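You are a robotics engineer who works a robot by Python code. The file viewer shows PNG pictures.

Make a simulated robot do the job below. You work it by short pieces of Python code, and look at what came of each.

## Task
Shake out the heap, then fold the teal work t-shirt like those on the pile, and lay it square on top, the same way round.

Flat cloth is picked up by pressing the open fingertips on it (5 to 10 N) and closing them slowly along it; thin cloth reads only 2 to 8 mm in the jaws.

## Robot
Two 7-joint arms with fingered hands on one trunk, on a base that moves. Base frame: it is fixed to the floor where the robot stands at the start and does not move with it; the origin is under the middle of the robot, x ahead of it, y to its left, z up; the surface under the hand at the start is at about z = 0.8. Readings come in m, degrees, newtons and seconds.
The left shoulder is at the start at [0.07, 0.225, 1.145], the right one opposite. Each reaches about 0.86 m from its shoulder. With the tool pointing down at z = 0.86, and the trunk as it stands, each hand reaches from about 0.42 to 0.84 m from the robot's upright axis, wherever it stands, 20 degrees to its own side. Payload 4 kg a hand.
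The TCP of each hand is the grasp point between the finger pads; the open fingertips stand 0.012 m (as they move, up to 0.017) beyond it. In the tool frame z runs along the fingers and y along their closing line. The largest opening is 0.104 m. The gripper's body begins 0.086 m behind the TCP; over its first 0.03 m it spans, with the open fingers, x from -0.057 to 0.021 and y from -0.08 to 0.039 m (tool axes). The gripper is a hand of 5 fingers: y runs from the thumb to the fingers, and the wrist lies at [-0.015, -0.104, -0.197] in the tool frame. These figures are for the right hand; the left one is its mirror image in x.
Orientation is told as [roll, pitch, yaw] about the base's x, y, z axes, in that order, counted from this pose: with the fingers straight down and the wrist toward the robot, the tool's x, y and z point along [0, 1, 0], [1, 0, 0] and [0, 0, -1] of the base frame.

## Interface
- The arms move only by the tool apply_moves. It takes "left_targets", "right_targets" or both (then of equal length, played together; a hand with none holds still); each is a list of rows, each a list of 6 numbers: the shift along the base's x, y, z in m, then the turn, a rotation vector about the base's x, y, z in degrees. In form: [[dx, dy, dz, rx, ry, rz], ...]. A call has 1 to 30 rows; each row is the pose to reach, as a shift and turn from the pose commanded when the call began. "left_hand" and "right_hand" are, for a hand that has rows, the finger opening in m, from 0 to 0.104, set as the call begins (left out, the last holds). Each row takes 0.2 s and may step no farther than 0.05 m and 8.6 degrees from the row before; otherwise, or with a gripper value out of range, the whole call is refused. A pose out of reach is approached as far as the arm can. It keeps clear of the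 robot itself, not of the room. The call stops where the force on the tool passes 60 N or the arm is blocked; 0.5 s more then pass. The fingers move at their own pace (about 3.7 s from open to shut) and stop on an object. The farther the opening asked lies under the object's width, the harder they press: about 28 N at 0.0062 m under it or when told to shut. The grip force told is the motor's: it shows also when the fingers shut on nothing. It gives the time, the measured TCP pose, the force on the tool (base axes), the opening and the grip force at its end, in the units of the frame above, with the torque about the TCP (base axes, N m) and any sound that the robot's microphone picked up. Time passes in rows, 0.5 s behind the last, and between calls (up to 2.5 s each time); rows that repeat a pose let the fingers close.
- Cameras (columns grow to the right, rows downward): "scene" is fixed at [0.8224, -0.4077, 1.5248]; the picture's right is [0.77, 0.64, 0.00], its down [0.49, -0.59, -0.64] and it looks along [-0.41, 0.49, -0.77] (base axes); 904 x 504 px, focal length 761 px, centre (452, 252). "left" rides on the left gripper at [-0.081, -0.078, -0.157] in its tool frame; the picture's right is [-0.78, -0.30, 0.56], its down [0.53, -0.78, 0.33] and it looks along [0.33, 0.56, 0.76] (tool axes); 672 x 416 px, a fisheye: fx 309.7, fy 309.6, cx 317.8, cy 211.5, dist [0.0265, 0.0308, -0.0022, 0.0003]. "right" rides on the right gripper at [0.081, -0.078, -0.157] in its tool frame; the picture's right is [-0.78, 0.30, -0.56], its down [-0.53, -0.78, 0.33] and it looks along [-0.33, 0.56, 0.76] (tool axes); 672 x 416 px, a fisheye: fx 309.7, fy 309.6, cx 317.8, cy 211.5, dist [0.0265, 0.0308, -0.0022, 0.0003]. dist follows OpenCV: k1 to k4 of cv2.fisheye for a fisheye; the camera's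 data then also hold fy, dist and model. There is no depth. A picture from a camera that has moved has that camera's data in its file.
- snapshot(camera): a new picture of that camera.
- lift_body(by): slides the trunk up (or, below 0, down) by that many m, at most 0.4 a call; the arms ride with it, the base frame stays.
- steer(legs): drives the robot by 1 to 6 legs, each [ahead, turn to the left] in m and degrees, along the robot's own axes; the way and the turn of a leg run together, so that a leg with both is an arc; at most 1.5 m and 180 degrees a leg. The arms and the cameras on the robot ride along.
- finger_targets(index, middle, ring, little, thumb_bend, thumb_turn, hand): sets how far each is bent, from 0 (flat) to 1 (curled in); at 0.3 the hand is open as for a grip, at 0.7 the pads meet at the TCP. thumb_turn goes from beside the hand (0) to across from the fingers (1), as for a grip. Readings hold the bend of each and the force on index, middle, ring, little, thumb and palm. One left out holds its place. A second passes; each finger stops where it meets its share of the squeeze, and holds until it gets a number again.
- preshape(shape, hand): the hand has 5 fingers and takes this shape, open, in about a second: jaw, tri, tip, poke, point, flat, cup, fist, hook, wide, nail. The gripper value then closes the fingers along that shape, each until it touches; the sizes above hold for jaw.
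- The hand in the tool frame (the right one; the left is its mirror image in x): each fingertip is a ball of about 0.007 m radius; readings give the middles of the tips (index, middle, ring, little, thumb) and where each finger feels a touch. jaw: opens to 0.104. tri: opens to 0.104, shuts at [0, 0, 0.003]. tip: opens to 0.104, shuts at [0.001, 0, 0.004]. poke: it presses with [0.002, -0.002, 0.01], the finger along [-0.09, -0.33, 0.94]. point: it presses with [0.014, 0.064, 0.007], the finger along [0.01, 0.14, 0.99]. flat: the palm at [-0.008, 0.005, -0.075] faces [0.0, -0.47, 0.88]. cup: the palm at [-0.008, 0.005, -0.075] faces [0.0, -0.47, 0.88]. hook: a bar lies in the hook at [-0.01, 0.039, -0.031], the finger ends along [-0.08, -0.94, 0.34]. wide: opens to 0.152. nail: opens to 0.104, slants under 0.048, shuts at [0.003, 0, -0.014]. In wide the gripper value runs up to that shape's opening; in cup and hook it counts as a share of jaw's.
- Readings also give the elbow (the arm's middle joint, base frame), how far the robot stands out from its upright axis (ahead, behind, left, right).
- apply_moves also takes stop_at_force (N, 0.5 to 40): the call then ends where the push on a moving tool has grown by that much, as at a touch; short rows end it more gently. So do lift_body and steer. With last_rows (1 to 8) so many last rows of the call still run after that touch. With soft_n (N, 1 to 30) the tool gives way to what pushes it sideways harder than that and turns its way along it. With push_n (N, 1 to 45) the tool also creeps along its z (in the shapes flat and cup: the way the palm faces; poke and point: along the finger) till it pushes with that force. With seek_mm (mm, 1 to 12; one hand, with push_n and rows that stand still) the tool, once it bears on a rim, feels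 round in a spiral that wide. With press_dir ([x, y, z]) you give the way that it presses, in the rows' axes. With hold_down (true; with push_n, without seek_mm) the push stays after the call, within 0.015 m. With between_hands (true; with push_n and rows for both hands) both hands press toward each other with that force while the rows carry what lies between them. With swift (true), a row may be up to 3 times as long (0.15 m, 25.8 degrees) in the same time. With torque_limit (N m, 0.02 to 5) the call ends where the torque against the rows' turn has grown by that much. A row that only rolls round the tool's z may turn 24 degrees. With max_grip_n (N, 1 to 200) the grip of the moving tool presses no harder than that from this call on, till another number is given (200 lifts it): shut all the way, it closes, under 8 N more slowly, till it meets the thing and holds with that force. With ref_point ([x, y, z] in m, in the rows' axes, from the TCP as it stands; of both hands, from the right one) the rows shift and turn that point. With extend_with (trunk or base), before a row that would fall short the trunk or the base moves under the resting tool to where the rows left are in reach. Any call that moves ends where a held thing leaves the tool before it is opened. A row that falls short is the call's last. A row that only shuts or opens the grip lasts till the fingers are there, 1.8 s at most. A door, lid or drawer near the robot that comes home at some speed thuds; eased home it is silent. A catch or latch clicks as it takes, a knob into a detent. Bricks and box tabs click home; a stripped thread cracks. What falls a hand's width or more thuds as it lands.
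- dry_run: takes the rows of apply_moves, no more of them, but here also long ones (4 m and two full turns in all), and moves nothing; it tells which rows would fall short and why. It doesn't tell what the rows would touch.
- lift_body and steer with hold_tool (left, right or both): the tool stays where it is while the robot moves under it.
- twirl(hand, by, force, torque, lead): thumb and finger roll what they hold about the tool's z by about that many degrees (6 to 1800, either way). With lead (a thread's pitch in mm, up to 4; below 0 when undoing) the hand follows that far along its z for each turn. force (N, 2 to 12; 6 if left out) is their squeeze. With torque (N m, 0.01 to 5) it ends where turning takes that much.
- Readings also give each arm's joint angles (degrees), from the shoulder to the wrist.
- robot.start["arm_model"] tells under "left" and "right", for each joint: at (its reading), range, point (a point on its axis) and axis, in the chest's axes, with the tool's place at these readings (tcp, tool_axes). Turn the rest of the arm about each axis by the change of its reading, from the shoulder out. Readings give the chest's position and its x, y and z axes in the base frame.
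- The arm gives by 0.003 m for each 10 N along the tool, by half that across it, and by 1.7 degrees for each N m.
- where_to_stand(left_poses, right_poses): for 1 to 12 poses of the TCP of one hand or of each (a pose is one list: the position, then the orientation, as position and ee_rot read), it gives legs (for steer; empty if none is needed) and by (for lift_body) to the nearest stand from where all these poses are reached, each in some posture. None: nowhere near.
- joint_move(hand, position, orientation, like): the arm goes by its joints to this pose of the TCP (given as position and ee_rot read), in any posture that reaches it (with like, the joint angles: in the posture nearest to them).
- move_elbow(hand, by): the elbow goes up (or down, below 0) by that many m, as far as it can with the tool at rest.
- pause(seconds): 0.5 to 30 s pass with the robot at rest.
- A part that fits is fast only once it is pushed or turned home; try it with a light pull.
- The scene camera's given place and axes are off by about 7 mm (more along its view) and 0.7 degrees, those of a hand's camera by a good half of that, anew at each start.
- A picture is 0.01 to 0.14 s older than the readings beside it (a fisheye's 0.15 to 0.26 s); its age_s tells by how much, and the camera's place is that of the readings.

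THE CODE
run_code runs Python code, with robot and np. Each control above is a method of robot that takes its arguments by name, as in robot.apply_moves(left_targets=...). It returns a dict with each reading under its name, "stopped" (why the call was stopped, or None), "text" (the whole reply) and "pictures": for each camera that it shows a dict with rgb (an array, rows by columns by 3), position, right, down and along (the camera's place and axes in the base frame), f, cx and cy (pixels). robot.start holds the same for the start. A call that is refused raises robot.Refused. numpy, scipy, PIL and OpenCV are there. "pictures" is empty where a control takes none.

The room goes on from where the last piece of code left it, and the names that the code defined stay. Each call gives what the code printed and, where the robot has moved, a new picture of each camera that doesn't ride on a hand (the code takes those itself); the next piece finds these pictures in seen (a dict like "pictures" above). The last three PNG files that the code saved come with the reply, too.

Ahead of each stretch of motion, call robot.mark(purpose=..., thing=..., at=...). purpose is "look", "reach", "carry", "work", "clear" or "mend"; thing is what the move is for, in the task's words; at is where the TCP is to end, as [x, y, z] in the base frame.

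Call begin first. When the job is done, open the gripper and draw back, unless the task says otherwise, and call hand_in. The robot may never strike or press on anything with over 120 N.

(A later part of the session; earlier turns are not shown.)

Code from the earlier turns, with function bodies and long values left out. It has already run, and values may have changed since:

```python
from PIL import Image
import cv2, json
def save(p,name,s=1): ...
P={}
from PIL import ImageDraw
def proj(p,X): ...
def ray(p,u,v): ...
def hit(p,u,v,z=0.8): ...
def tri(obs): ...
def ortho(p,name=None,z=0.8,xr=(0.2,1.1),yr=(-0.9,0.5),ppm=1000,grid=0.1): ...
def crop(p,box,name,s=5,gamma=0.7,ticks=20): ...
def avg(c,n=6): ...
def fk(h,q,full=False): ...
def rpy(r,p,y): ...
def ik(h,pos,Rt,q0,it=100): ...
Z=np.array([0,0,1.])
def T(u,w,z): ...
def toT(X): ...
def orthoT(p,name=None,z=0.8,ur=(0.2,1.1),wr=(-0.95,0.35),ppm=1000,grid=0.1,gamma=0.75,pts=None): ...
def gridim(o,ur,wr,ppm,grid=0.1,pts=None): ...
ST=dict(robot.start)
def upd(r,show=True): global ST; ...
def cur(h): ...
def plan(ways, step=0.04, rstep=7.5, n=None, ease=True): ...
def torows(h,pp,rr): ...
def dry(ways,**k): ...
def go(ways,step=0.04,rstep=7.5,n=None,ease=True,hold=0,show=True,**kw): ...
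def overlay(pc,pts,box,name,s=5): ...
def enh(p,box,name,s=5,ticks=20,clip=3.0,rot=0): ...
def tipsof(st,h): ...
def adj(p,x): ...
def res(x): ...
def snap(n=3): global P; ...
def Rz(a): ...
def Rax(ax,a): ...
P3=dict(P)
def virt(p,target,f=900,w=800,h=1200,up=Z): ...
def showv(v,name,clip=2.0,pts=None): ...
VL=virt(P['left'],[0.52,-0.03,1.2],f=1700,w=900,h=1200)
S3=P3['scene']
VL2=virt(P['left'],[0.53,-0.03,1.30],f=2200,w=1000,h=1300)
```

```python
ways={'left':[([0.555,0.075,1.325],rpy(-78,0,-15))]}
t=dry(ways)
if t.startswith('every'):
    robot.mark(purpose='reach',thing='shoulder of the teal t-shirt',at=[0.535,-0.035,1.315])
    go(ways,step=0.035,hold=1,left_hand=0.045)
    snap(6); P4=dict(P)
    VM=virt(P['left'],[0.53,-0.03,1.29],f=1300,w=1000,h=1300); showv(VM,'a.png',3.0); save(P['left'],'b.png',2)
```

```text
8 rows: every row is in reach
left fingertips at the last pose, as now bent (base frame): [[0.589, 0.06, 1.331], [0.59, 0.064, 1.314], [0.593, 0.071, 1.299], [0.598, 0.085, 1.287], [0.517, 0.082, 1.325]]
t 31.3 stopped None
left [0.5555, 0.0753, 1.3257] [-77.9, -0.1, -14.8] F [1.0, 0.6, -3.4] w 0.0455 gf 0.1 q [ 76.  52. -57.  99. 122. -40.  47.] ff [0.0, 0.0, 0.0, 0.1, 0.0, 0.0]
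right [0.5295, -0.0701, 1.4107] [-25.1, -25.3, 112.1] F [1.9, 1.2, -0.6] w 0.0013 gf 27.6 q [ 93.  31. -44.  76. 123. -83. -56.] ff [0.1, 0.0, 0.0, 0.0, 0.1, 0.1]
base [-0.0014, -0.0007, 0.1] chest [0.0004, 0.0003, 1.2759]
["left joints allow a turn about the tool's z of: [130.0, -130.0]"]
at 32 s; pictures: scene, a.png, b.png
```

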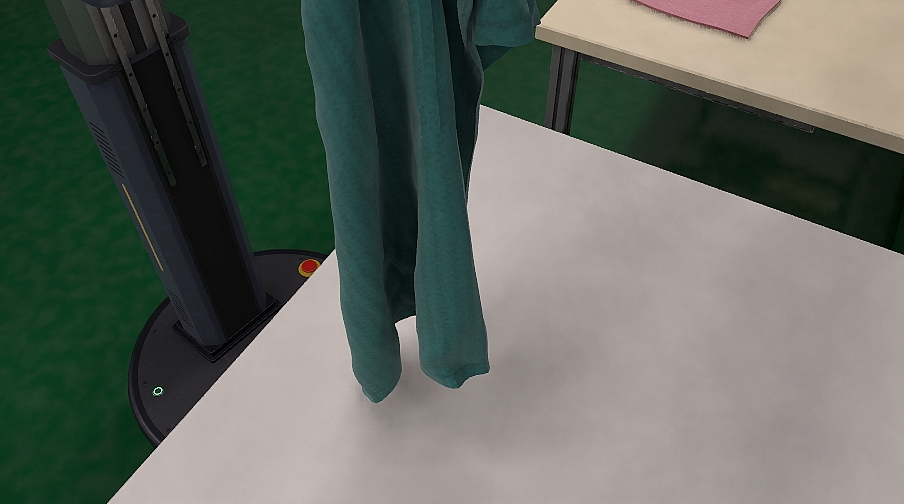

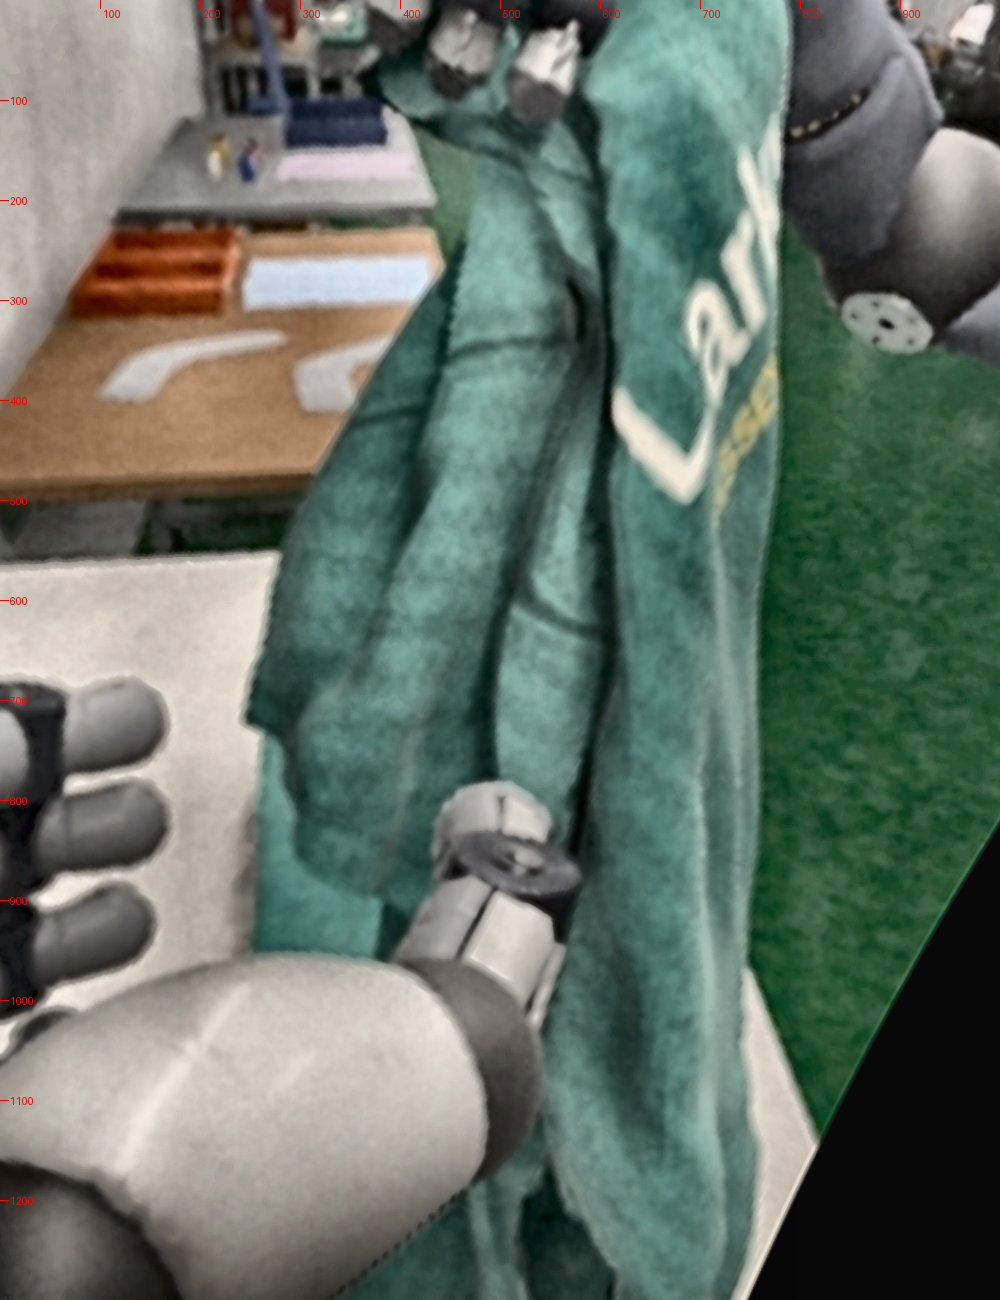

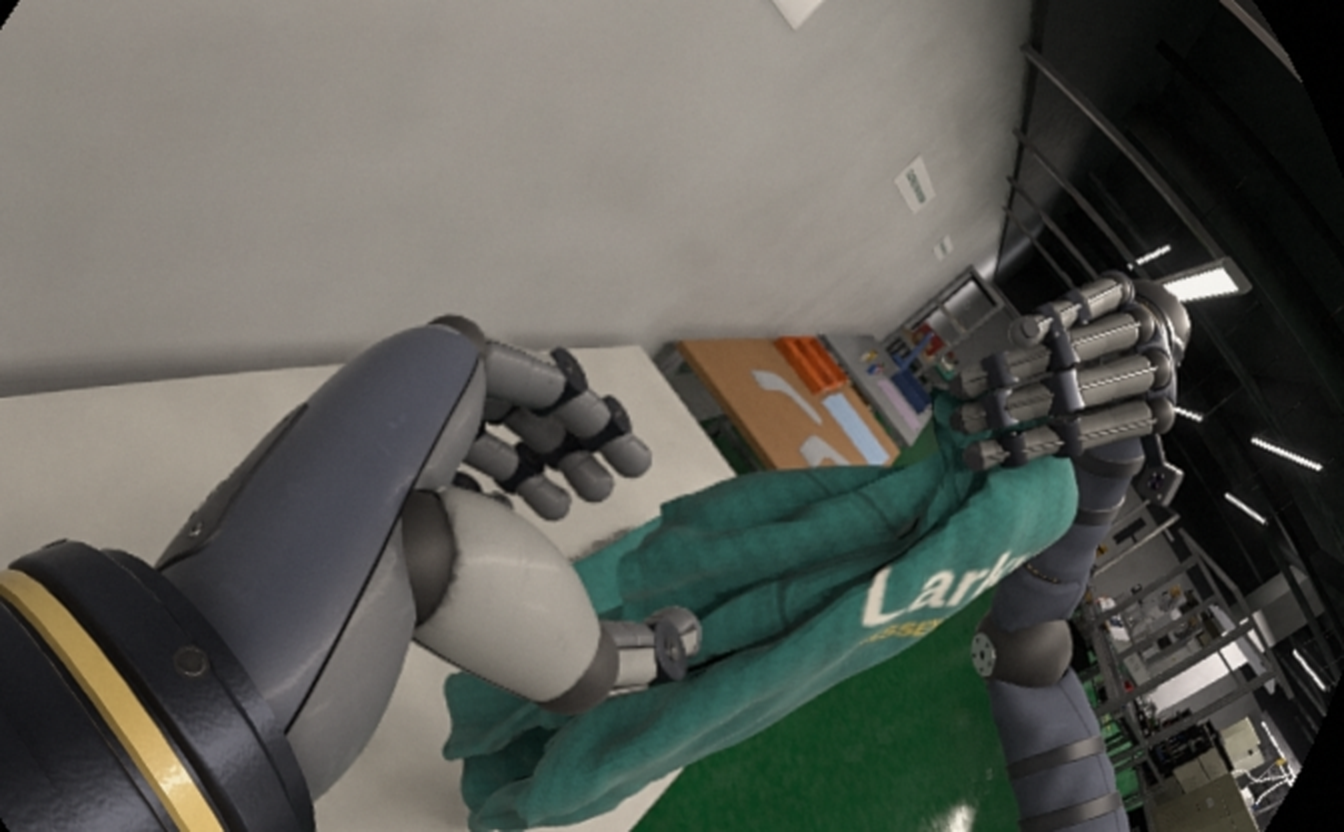

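```python
for n,(a,b) in dict(seamL=((420,436),(448,358)),seamM=((480,428),(510,344)),seamR=((530,438),(570,342)),seam2=((350,518),(380,416)),otherseamL=((525,658),(527,598)),otherseamR=((610,708),(597,634)),Lcorner=((718,522),(686,498)),Ltop=((622,415),(620,392)),cuff1=((100,968),(248,717)),cuff2=((310,1165),(380,892))).items():
    print(n,tri([(VL2,*a),(VM,*b)]))
```

```text
seamL (array([ 0.543, -0.057,  1.349]), [0.0001664200034110962, 0.00016642000341127248])
seamM (array([ 0.531, -0.06 ,  1.352]), [0.0010996778103401388, 0.0010996778103399883])
seamR (array([ 0.519, -0.064,  1.352]), [0.0026648485413038998, 0.0026648485413038174])
seam2 (array([ 0.558, -0.061,  1.334]), [0.001467040540126373, 0.001467040540126357])
otherseamL (array([ 0.525, -0.037,  1.3  ]), [0.0003719453343230233, 0.00037194533432280733])
otherseamR (array([ 0.509, -0.037,  1.291]), [0.0007809166396877092, 0.0007809166396878426])
Lcorner (array([ 0.49 , -0.035,  1.326]), [0.0004083686503541031, 0.0004083686503541648])
Ltop (array([ 0.506, -0.039,  1.348]), [0.0005288904518766859, 0.0005288904518767919])
cuff1 (array([ 0.601, -0.066,  1.246]), [0.0006540525316046242, 0.0006540525316045553])
cuff2 (array([ 0.562, -0.038,  1.211]), [0.0001421936406588301, 0.0001421936406586286])
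at 32 s; pictures: none, as the robot has not moved
```

```python
Rg=rpy(-80,0,-10); g=np.array([0.548,-0.074,1.333])
ways={'left':[(g-0.06*Rg[:,2],Rg),(g,Rg)]}
t=dry(ways)
if t.startswith('every'):
    robot.mark(purpose='reach',thing='shoulder of the teal t-shirt',at=list(g))
    go(ways,step=0.02,hold=1,left_hand=0.028)
    snap(4)
    VM2=virt(P['left'],g,f=1300,w=1000,h=1100); showv(VM2,'a.png',2.0)
```

```text
5 rows: every row is in reach
left fingertips at the last pose, as now bent (base frame): [[0.576, -0.085, 1.338], [0.577, -0.082, 1.321], [0.578, -0.075, 1.306], [0.582, -0.061, 1.294], [0.517, -0.072, 1.332]]
t 34.2 stopped None
left [0.5474, -0.0742, 1.3331] [-79.8, 0.0, -10.3] F [1.4, 1.7, -2.6] w 0.0267 gf 0.2 q [ 93.  37. -79. 104.  83. -20.  96.] ff [0.0, 0.0, 0.0, 0.1, 0.0, 0.0]
right [0.5293, -0.0701, 1.4108] [-25.1, -25.3, 112.2] F [-0.2, -0.2, 0.0] w 0.0013 gf 28.0 q [ 94.  31. -44.  76. 124. -83. -56.] ff [0.1, 0.1, 0.1, 0.0, 0.0, 0.1]
base [-0.0014, -0.0007, 0.1] chest [0.0003, 0.0002, 1.2712]
["left joints allow a turn about the tool's z of: [10.0, -150.0]"]
at 36 s; pictures: scene, a.png
```

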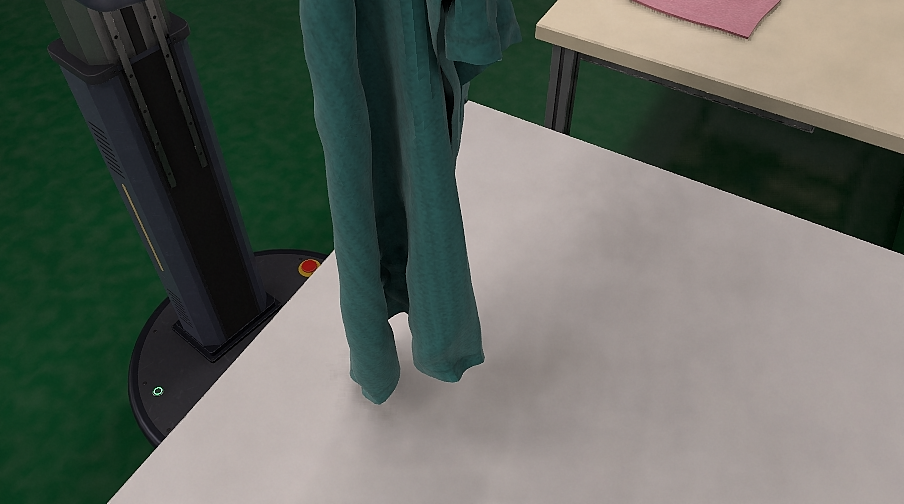

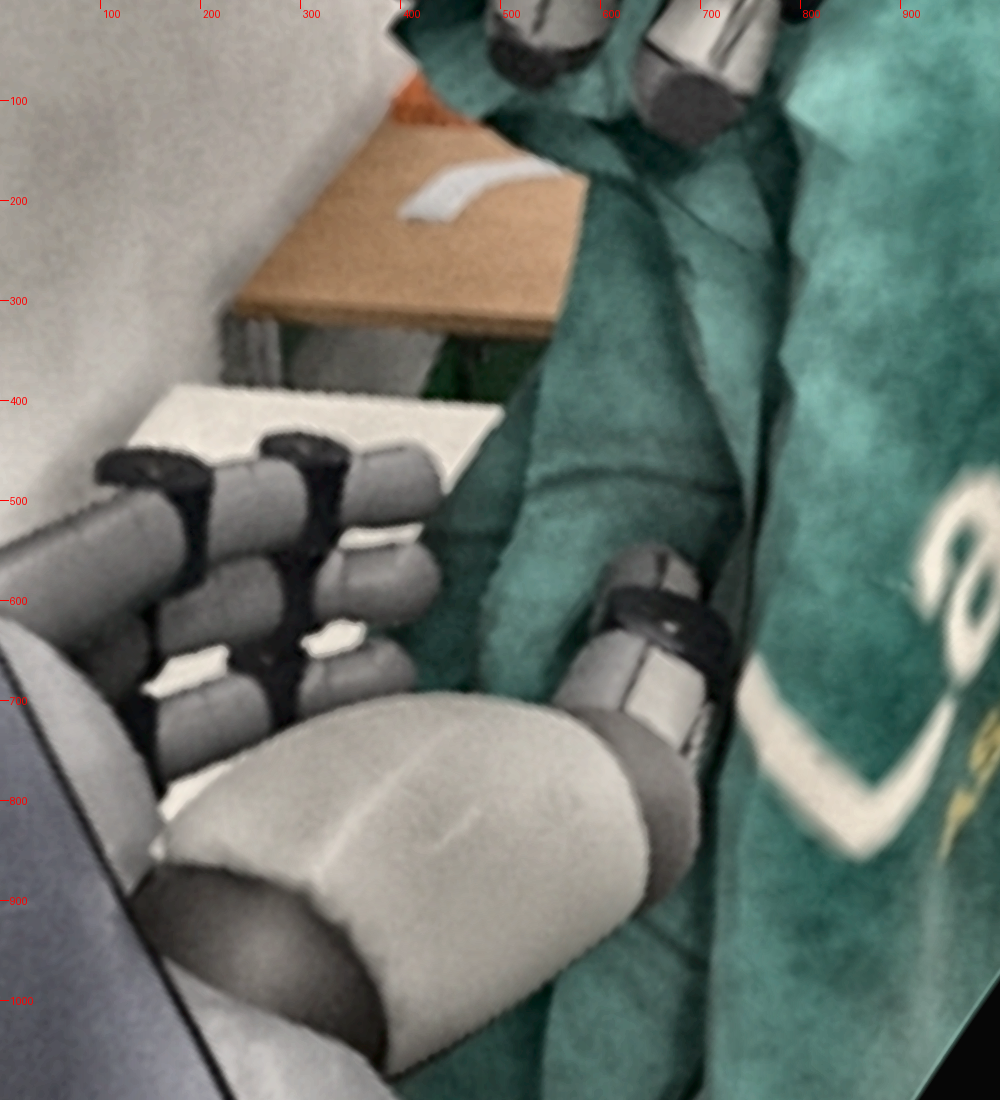

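```python
g2=g+0.008*Rg[:,2]
r=go({'left':[(g2,Rg)]},n=2,hold=6,left_hand=0.0)
snap(4)
VM2=virt(P['left'],g,f=1300,w=1000,h=1100); showv(VM2,'a.png',2.0)
```

```text
t 38.0 stopped None
left [0.5471, -0.0815, 1.3312] [-80.2, -0.1, -9.9] F [0.7, 1.2, -1.1] w 0.0 gf 28.6 q [ 92.  36. -79. 104.  78. -20. 101.] ff [0.1, 0.1, 0.1, 0.1, 0.0, 0.1]
right [0.5295, -0.0705, 1.4106] [-25.1, -25.3, 112.1] F [-0.1, -0.5, -0.4] w 0.0013 gf 27.8 q [ 94.  31. -44.  76. 124. -83. -56.] ff [0.0, 0.0, 0.1, 0.0, 0.1, 0.0]
base [-0.0014, -0.0007, 0.1] chest [0.0004, -0.0001, 1.2712]
['left_mean force: [0.6, 1.3, -1.27]', 'right_mean force: [-0.13, -0.42, -0.2]', "left joints allow a turn about the tool's z of: [350.0, -150.0]"]
at 39 s; pictures: scene, a.png
```

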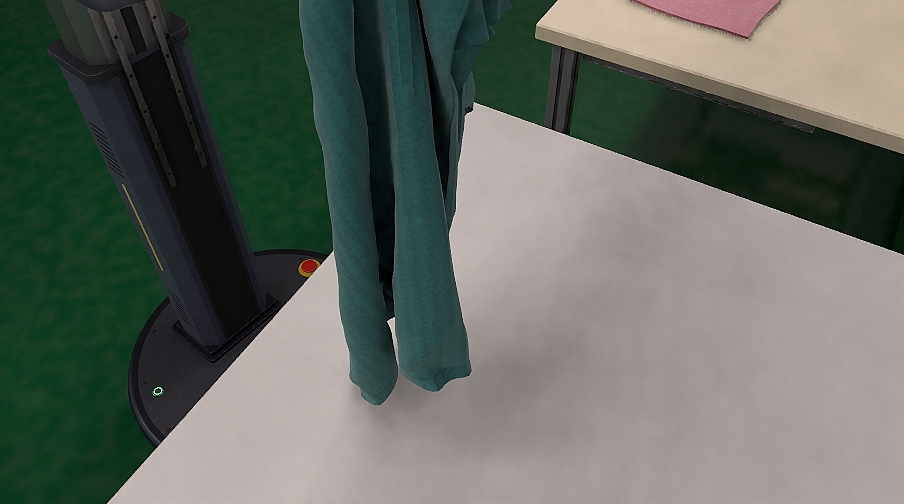

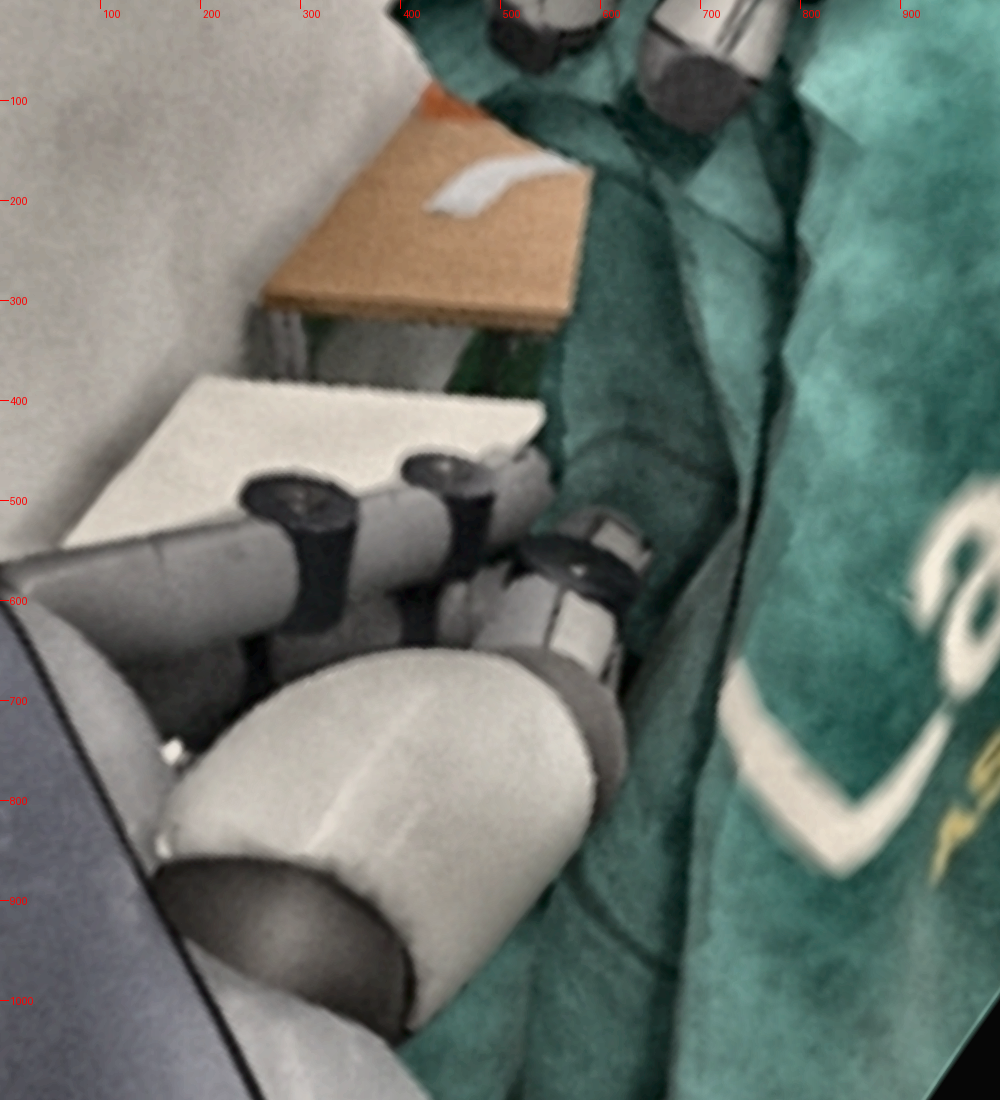

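```python
robot.mark(purpose='mend',thing='shoulder of the teal t-shirt: check the pinch',at=list(g2-0.045*Rg[:,2]))
r=go({'left':[(g2-0.045*Rg[:,2],Rg)]},step=0.02,hold=1)
snap(4); P5=dict(P)
VM3=virt(P['left'],[0.54,-0.06,1.31],f=1200,w=1000,h=1100); showv(VM3,'a.png',2.0)
```

```text
t 40.2 stopped None
left [0.554, -0.0389, 1.3397] [-80.2, -0.1, -9.9] F [0.5, -0.6, -2.9] w 0.0 gf 28.5 q [ 92.  42. -77. 104.  94. -21.  84.] ff [0.0, 0.0, 0.1, 0.0, 0.0, 0.1]
right [0.5297, -0.07, 1.4106] [-25.2, -25.3, 112.2] F [-0.2, 0.4, -0.5] w 0.0013 gf 28.2 q [ 94.  31. -44.  76. 124. -83. -56.] ff [0.0, 0.0, 0.1, 0.0, 0.0, 0.1]
base [-0.0014, -0.0007, 0.1] chest [0.0006, 0.0001, 1.2743]
["left joints allow a turn about the tool's z of: [160.0, -150.0]"]
at 42 s; pictures: scene, a.png
```

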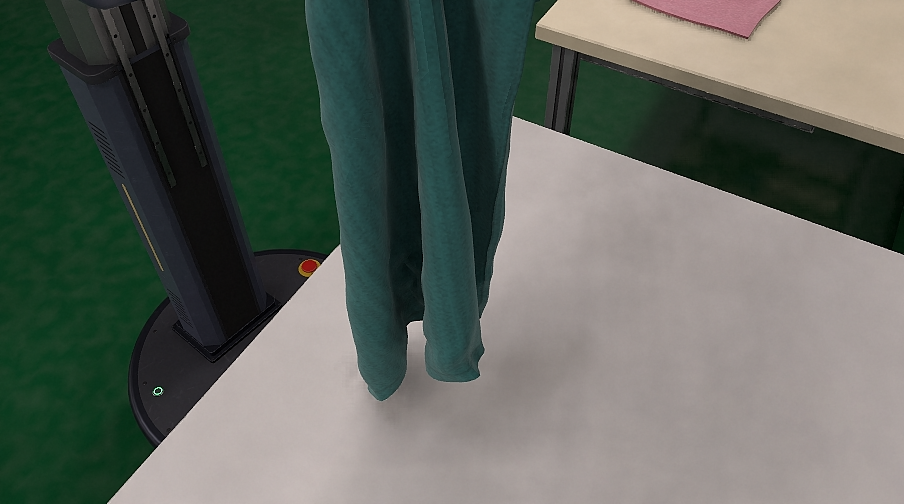

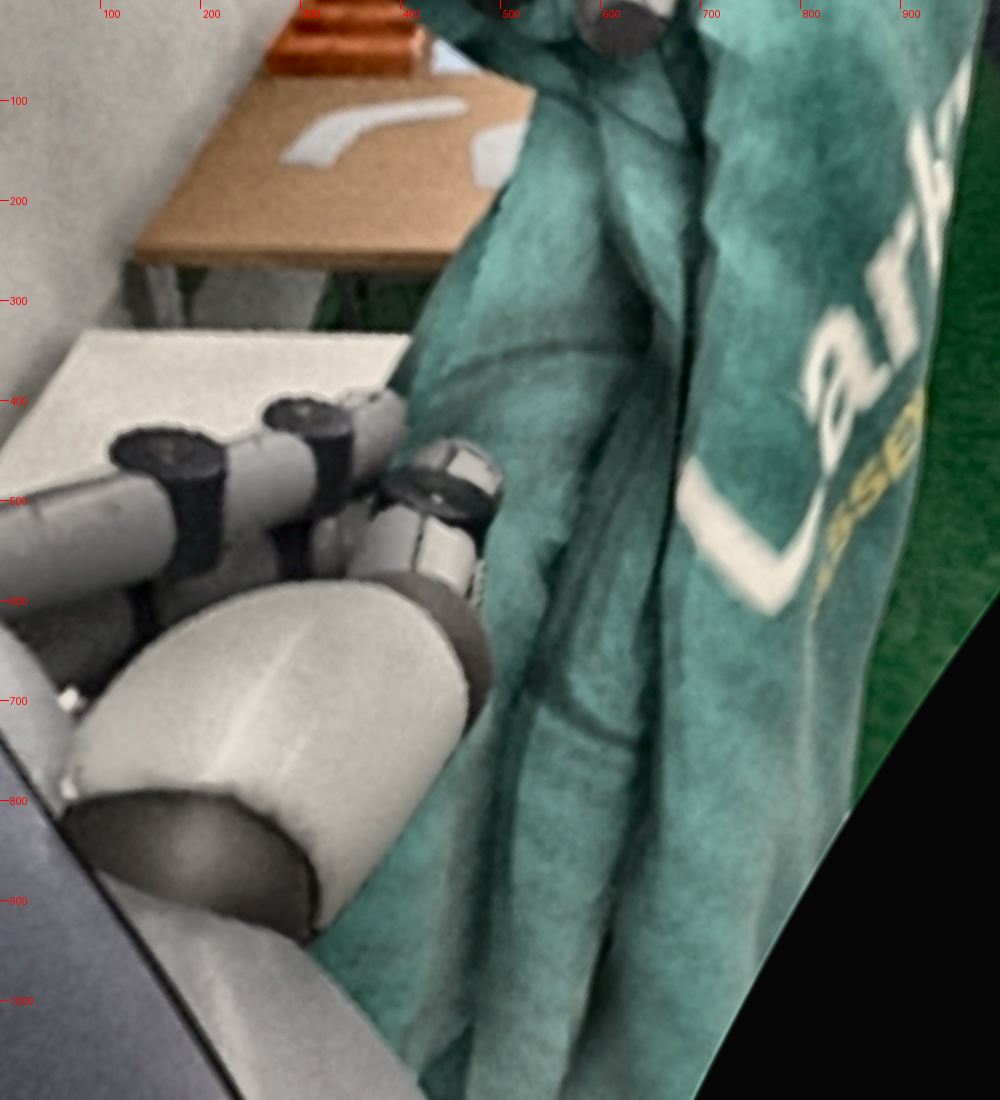

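```python
p,Rr=cur('right'); print(Rr[:,2])
ways={'right':[(p-0.05*Rr[:,2]+[0,-0.02,0],None),([0.50,-0.24,1.42],Rz(85)@rpy(-5,-25,0))]}
t=dry(ways)
if t.startswith('every'):
    robot.mark(purpose='clear',thing='collar of the teal t-shirt',at=[0.50,-0.24,1.42])
    upd(robot.apply_moves(right_targets=[[0,0,0,0,0,0]],right_hand=0.06),False)
    go(ways,step=0.03)
    snap(3); save(P['left'],'a.png',2); save(P['right'],'b.png',2)
```

```text
[ 0.248  0.519 -0.818]
7 rows: every row is in reach
right fingertips at the last pose, as now bent (base frame): [[0.494, -0.239, 1.417], [0.51, -0.243, 1.418], [0.526, -0.243, 1.421], [0.544, -0.214, 1.451], [0.493, -0.257, 1.41]]
t 45.8 stopped None
left [0.5542, -0.039, 1.3394] [-80.1, -0.1, -9.9] F [0.6, 0.0, -3.9] w 0.0 gf 28.0 q [ 92.  42. -77. 104.  95. -21.  84.] ff [0.0, 0.1, 0.1, 0.0, 0.1, 0.1]
right [0.4996, -0.2401, 1.4192] [-4.9, -25.0, 85.1] F [1.9, 0.3, 1.0] w 0.0597 gf 0.1 q [ 98.  50. -45.  74. 129. -95. -38.] ff [0.0, 0.0, 0.0, 0.0, 0.0, 0.0]
base [-0.0014, -0.0007, 0.1] chest [0.0004, -0.0001, 1.2738]
["right joints allow a turn about the tool's z of: [200.0, -40.0]"]
at 48 s; pictures: scene, a.png, b.png
```

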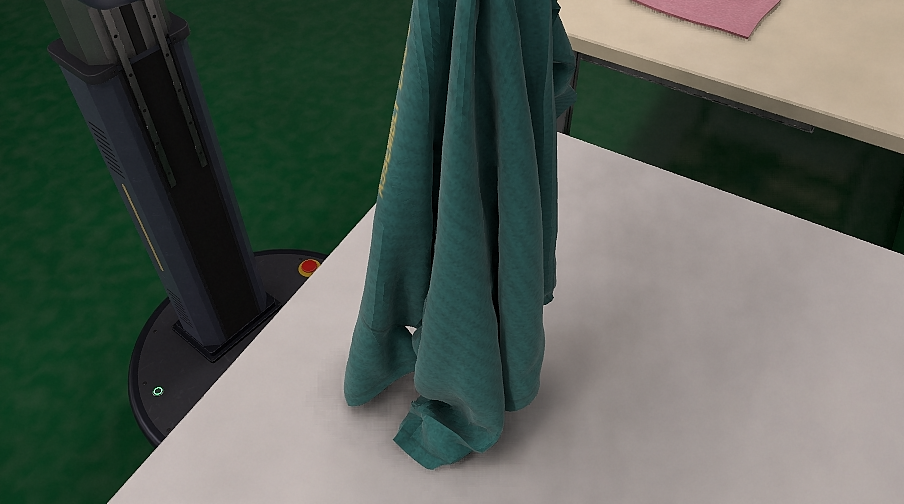

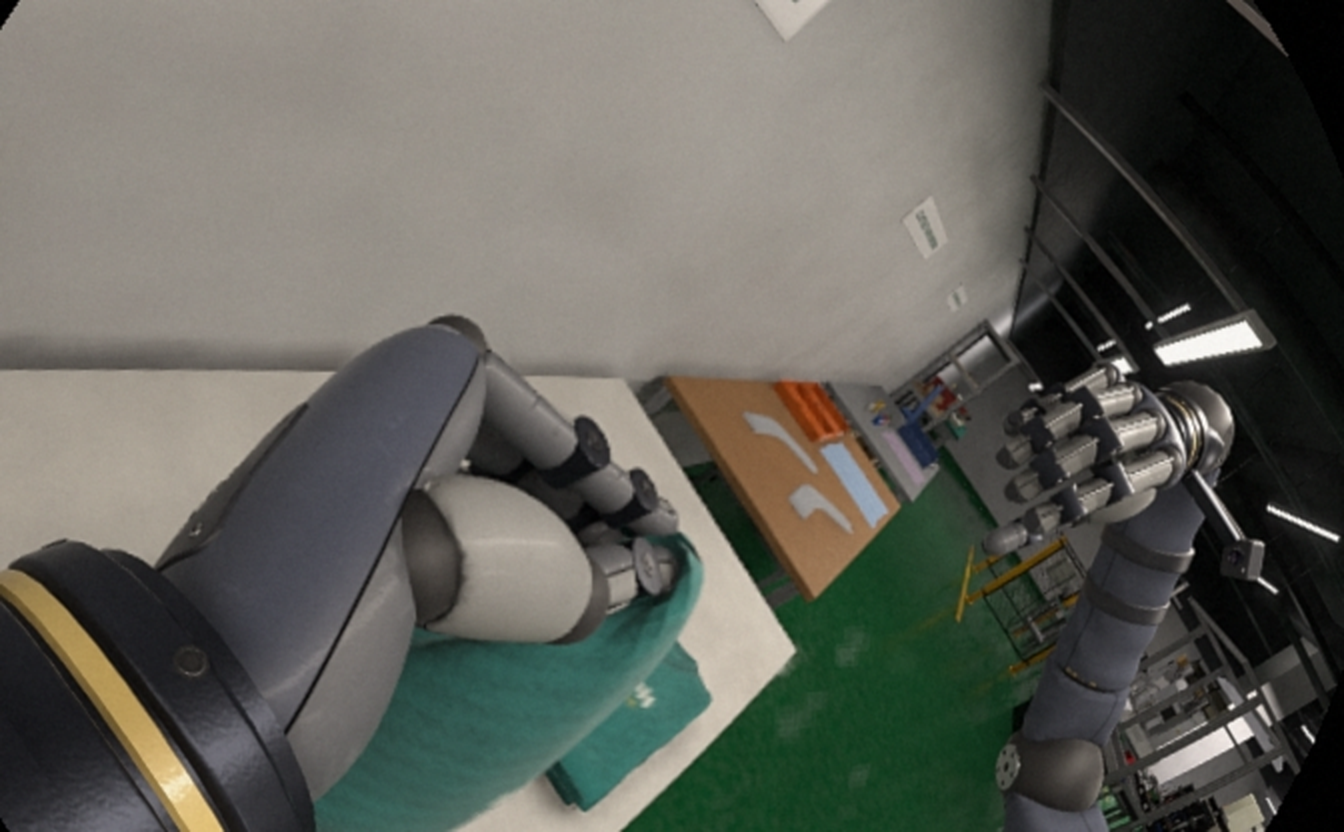

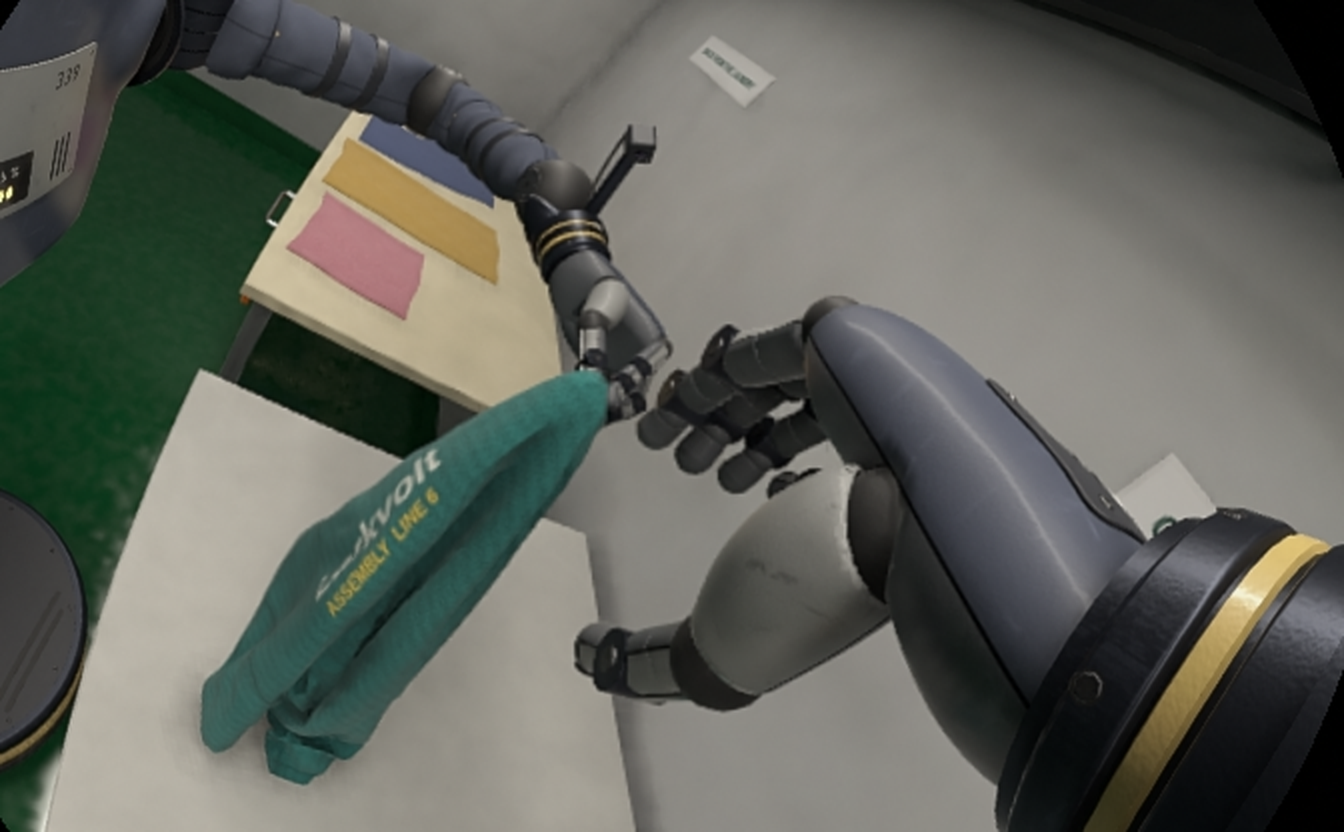

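```python
snap(6); P6=dict(P)
enh(P['scene'],(330,180,620,480),'a.png',4)
VR=virt(P['right'],[0.55,0.0,0.92],f=1800,w=1100,h=1100); showv(VR,'b.png',2.0)
for z in (0.8,0.83,0.86,0.9): print(z,hit(P['scene'],549,302,z),hit(P['scene'],520,408,z))
```

```text
0.8 [0.563 0.079 0.8  ] [ 0.619 -0.054  0.8  ]
0.83 [0.574 0.059 0.83 ] [ 0.627 -0.069  0.83 ]
0.86 [0.584 0.039 0.86 ] [ 0.636 -0.083  0.86 ]
0.9 [0.598 0.012 0.9  ] [ 0.647 -0.103  0.9  ]
at 48 s; pictures: a.png, b.png
```

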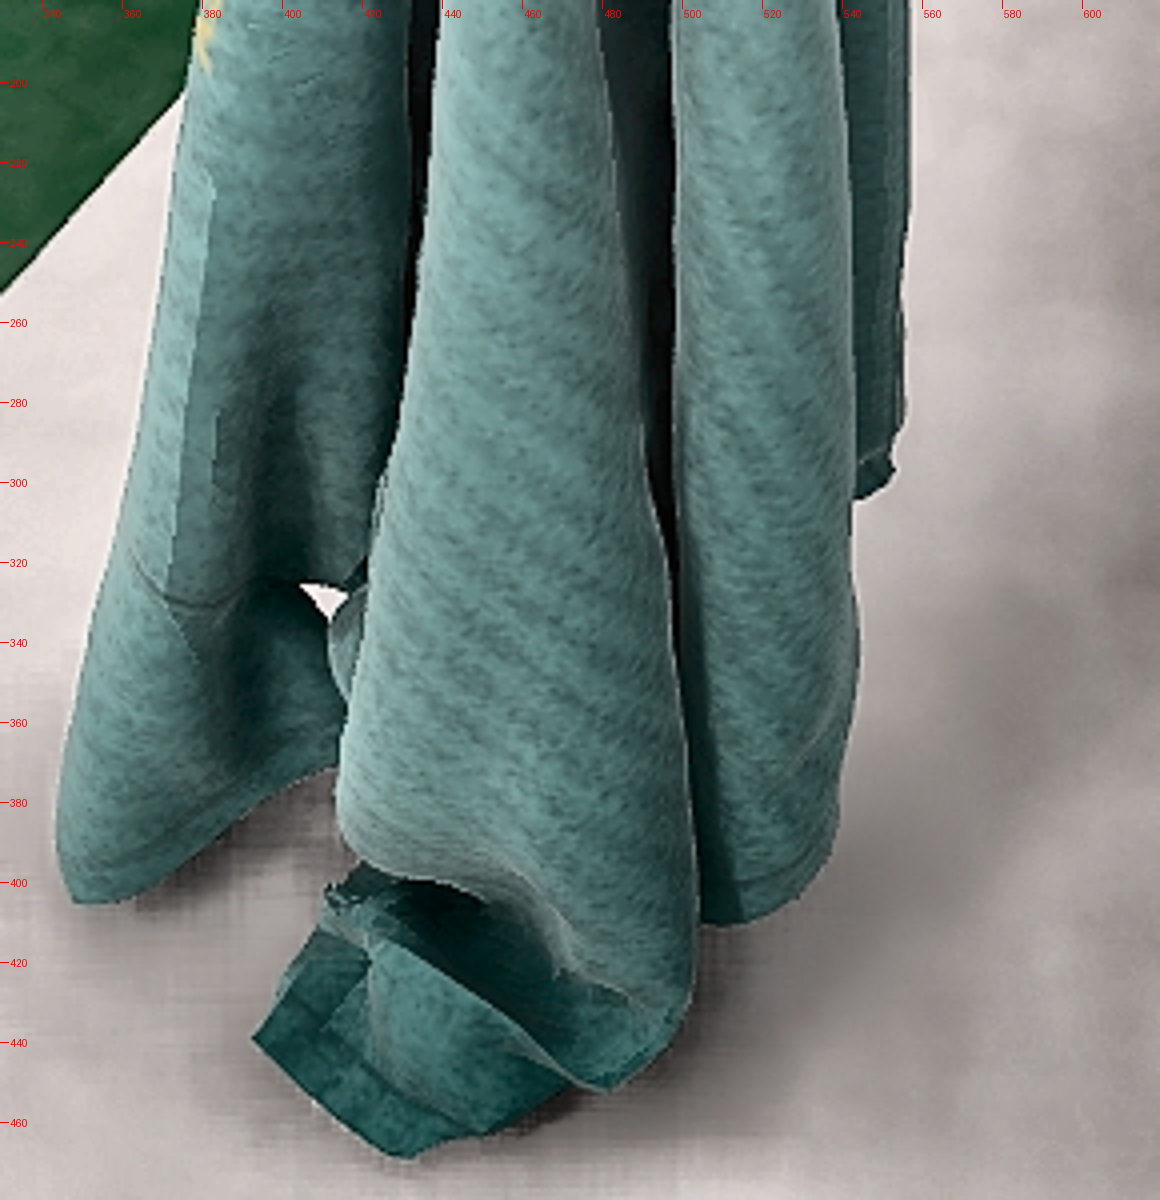

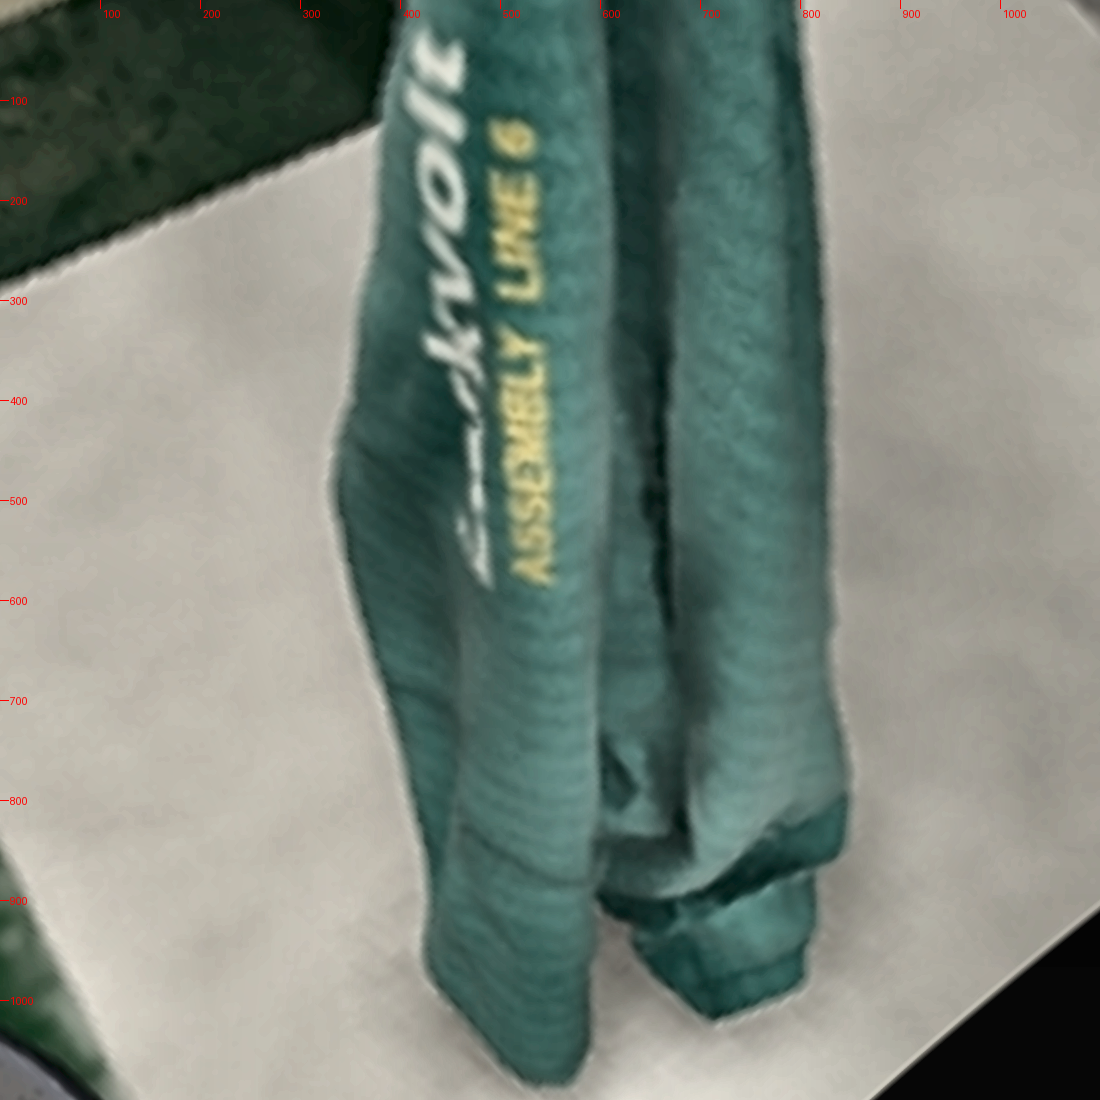

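```python
ways={'left':[([0.50,0.04,1.45],rpy(0,-55,-110))],
      'right':[([0.62,-0.22,0.98],rpy(70,0,25))]}
t=dry(ways)
if t.startswith('every'):
    robot.mark(purpose='work',thing='teal t-shirt: lift it clear and turn its hem corner to the right hand',at=[0.50,0.04,1.60])
    go(ways,rstep=6)
    upd(robot.lift_body(by=0.15))
    print(ST['left_elbow'],ST['right_elbow'])
    snap(3); save(P['right'],'b.png',2); enh(P['scene'],(380,0,700,380),'a.png',3)
```

```text
14 rows: every row is in reach
left fingertips at the last pose, as now bent (base frame): [[0.492, 0.036, 1.451], [0.509, 0.032, 1.45], [0.525, 0.031, 1.45], [0.543, 0.035, 1.458], [0.5, 0.042, 1.441]]
right fingertips at the last pose, as now bent (base frame): [[0.651, -0.199, 0.985], [0.654, -0.204, 0.969], [0.658, -0.213, 0.954], [0.662, -0.226, 0.944], [0.585, -0.233, 0.979]]
t 51.8 stopped None
left [0.4993, 0.04, 1.4502] [-0.1, -54.9, -110.0] F [1.9, -0.5, -3.5] w 0.0 gf 28.2 q [ 84.  18. -28.  66. 136. -86. -42.] ff [0.0, 0.1, 0.0, 0.0, 0.0, 0.0]
right [0.6198, -0.2196, 0.9797] [70.0, 0.3, 25.3] F [2.4, 1.0, 0.8] w 0.0597 gf 0.0 q [ 57.  33. -57.  33. 141. -78. -25.] ff [0.0, 0.1, 0.1, 0.0, 0.1, 0.0]
base [-0.0014, -0.0007, 0.1] chest [0.0002, -0.0003, 1.2749]
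["left joints allow a turn about the tool's z of: [40.0, -180.0]", "right joints allow a turn about the tool's z of: [100.0, -10.0]"]
t 54.5 stopped None
left [0.5003, 0.0404, 1.5989] [-0.4, -54.9, -109.8] F [1.2, 1.1, -3.4] w 0.0 gf 27.3 q [ 84.  19. -29.  66. 137. -85. -42.] ff [0.1, 0.0, 0.0, 0.0, 0.0, 0.1]
right [0.6205, -0.2195, 1.1297] [69.9, 0.4, 25.3] F [3.2, 1.1, -0.6] w 0.0597 gf 0.1 q [ 57.  34. -57.  33. 141. -78. -25.] ff [0.0, 0.1, 0.0, 0.0, 0.0, 0.0]
base [-0.0014, -0.0007, 0.1] chest [0.0009, 0.0002, 1.4243]
[0.385, 0.323, 1.408] [0.314, -0.394, 1.278]
at 56 s; pictures: scene, b.png, a.png
```

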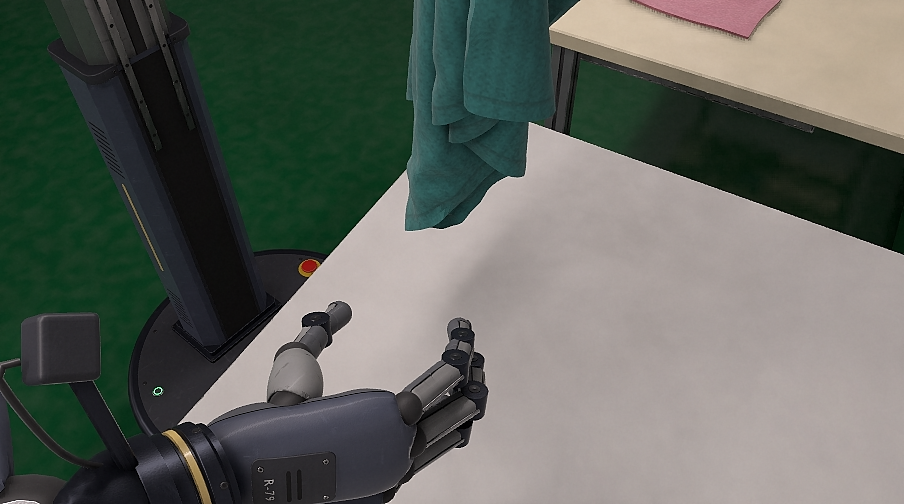

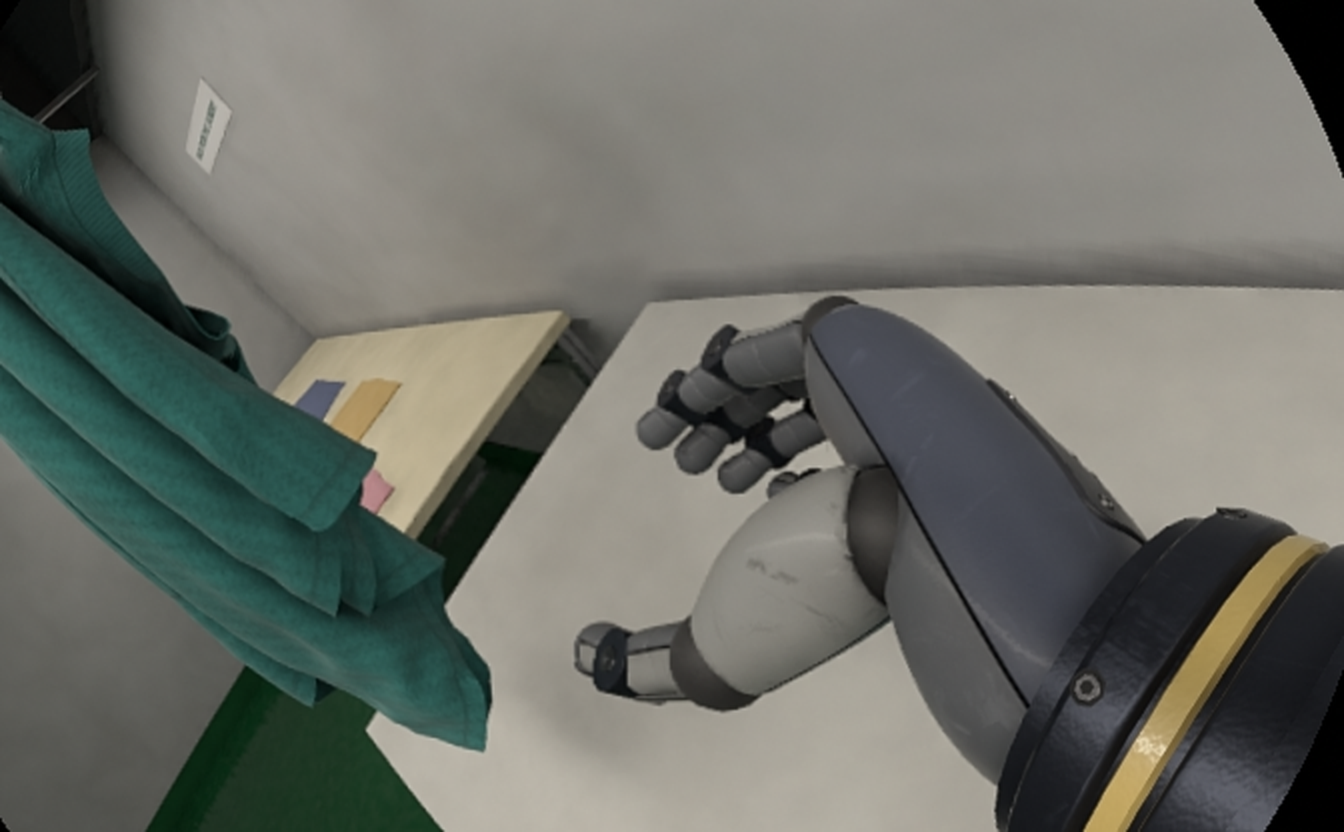

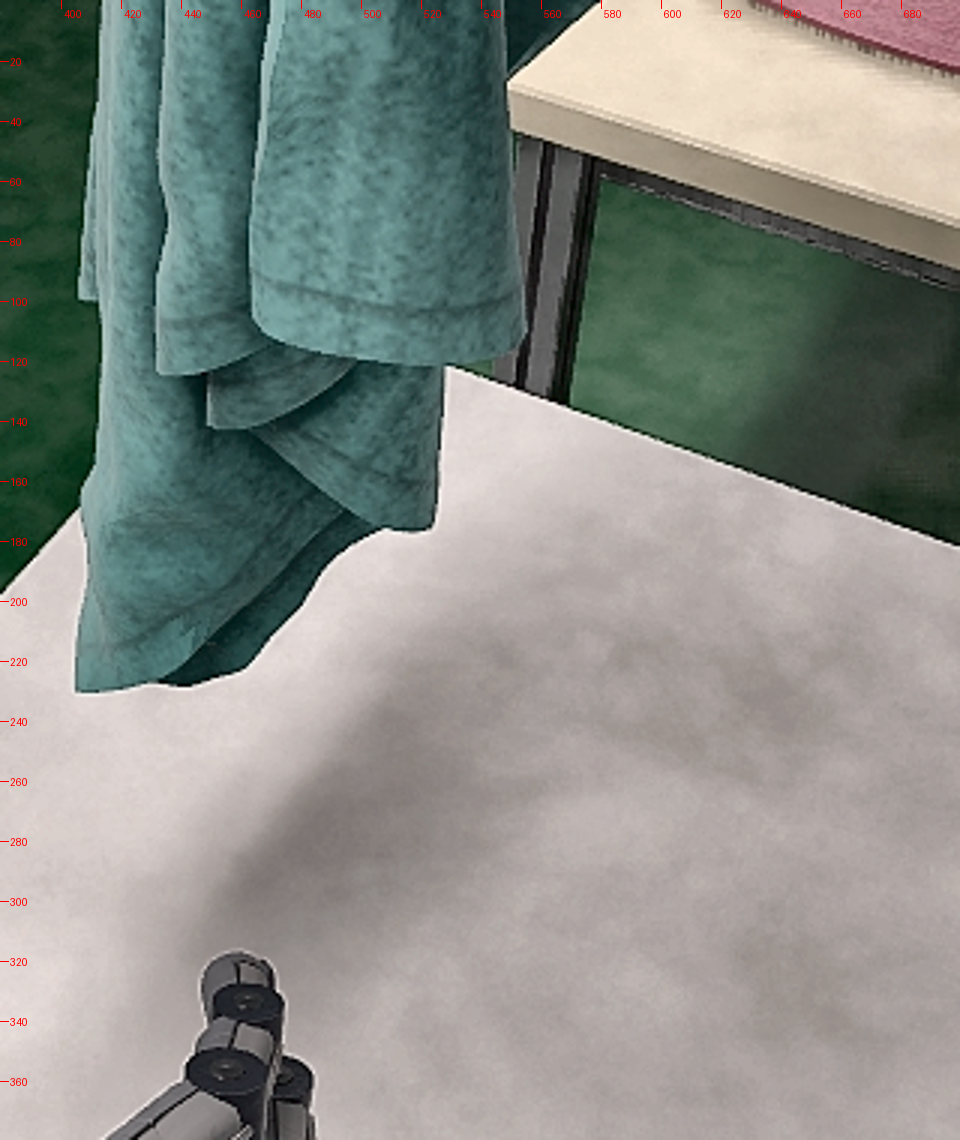

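```python
snap(8); P7=dict(P)
enh(P['scene'],(395,0,590,200),'a.png',6,clip=2)
VR=virt(P['right'],[0.52,0.02,1.15],f=1500,w=900,h=1300); showv(VR,'b.png',2.0)
print(tri([(P['scene'],465,110),(P['right'],158,264)]))
print(tri([(P['scene'],554,112),(P['right'],187.5,226)]))
print(tri([(P['scene'],405,230),(P['right'],242,375)]))
print(tri([(P['scene'],432,124),(P['right'],167,307)]))
save(P['left'],'c.png',2)
```

```text
(array([ 0.532, -0.045,  1.147]), [0.0004490389383791062, 0.0004490389383789154])
(array([0.578, 0.012, 1.129]), [0.0025137571556831293, 0.00251375715568351])
(array([ 0.457, -0.042,  0.951]), [0.0020353047936770806, 0.0020353047936770546])
(array([ 0.493, -0.038,  1.105]), [0.0014301164341899177, 0.0014301164341898338])
at 56 s; pictures: a.png, b.png, c.png
```

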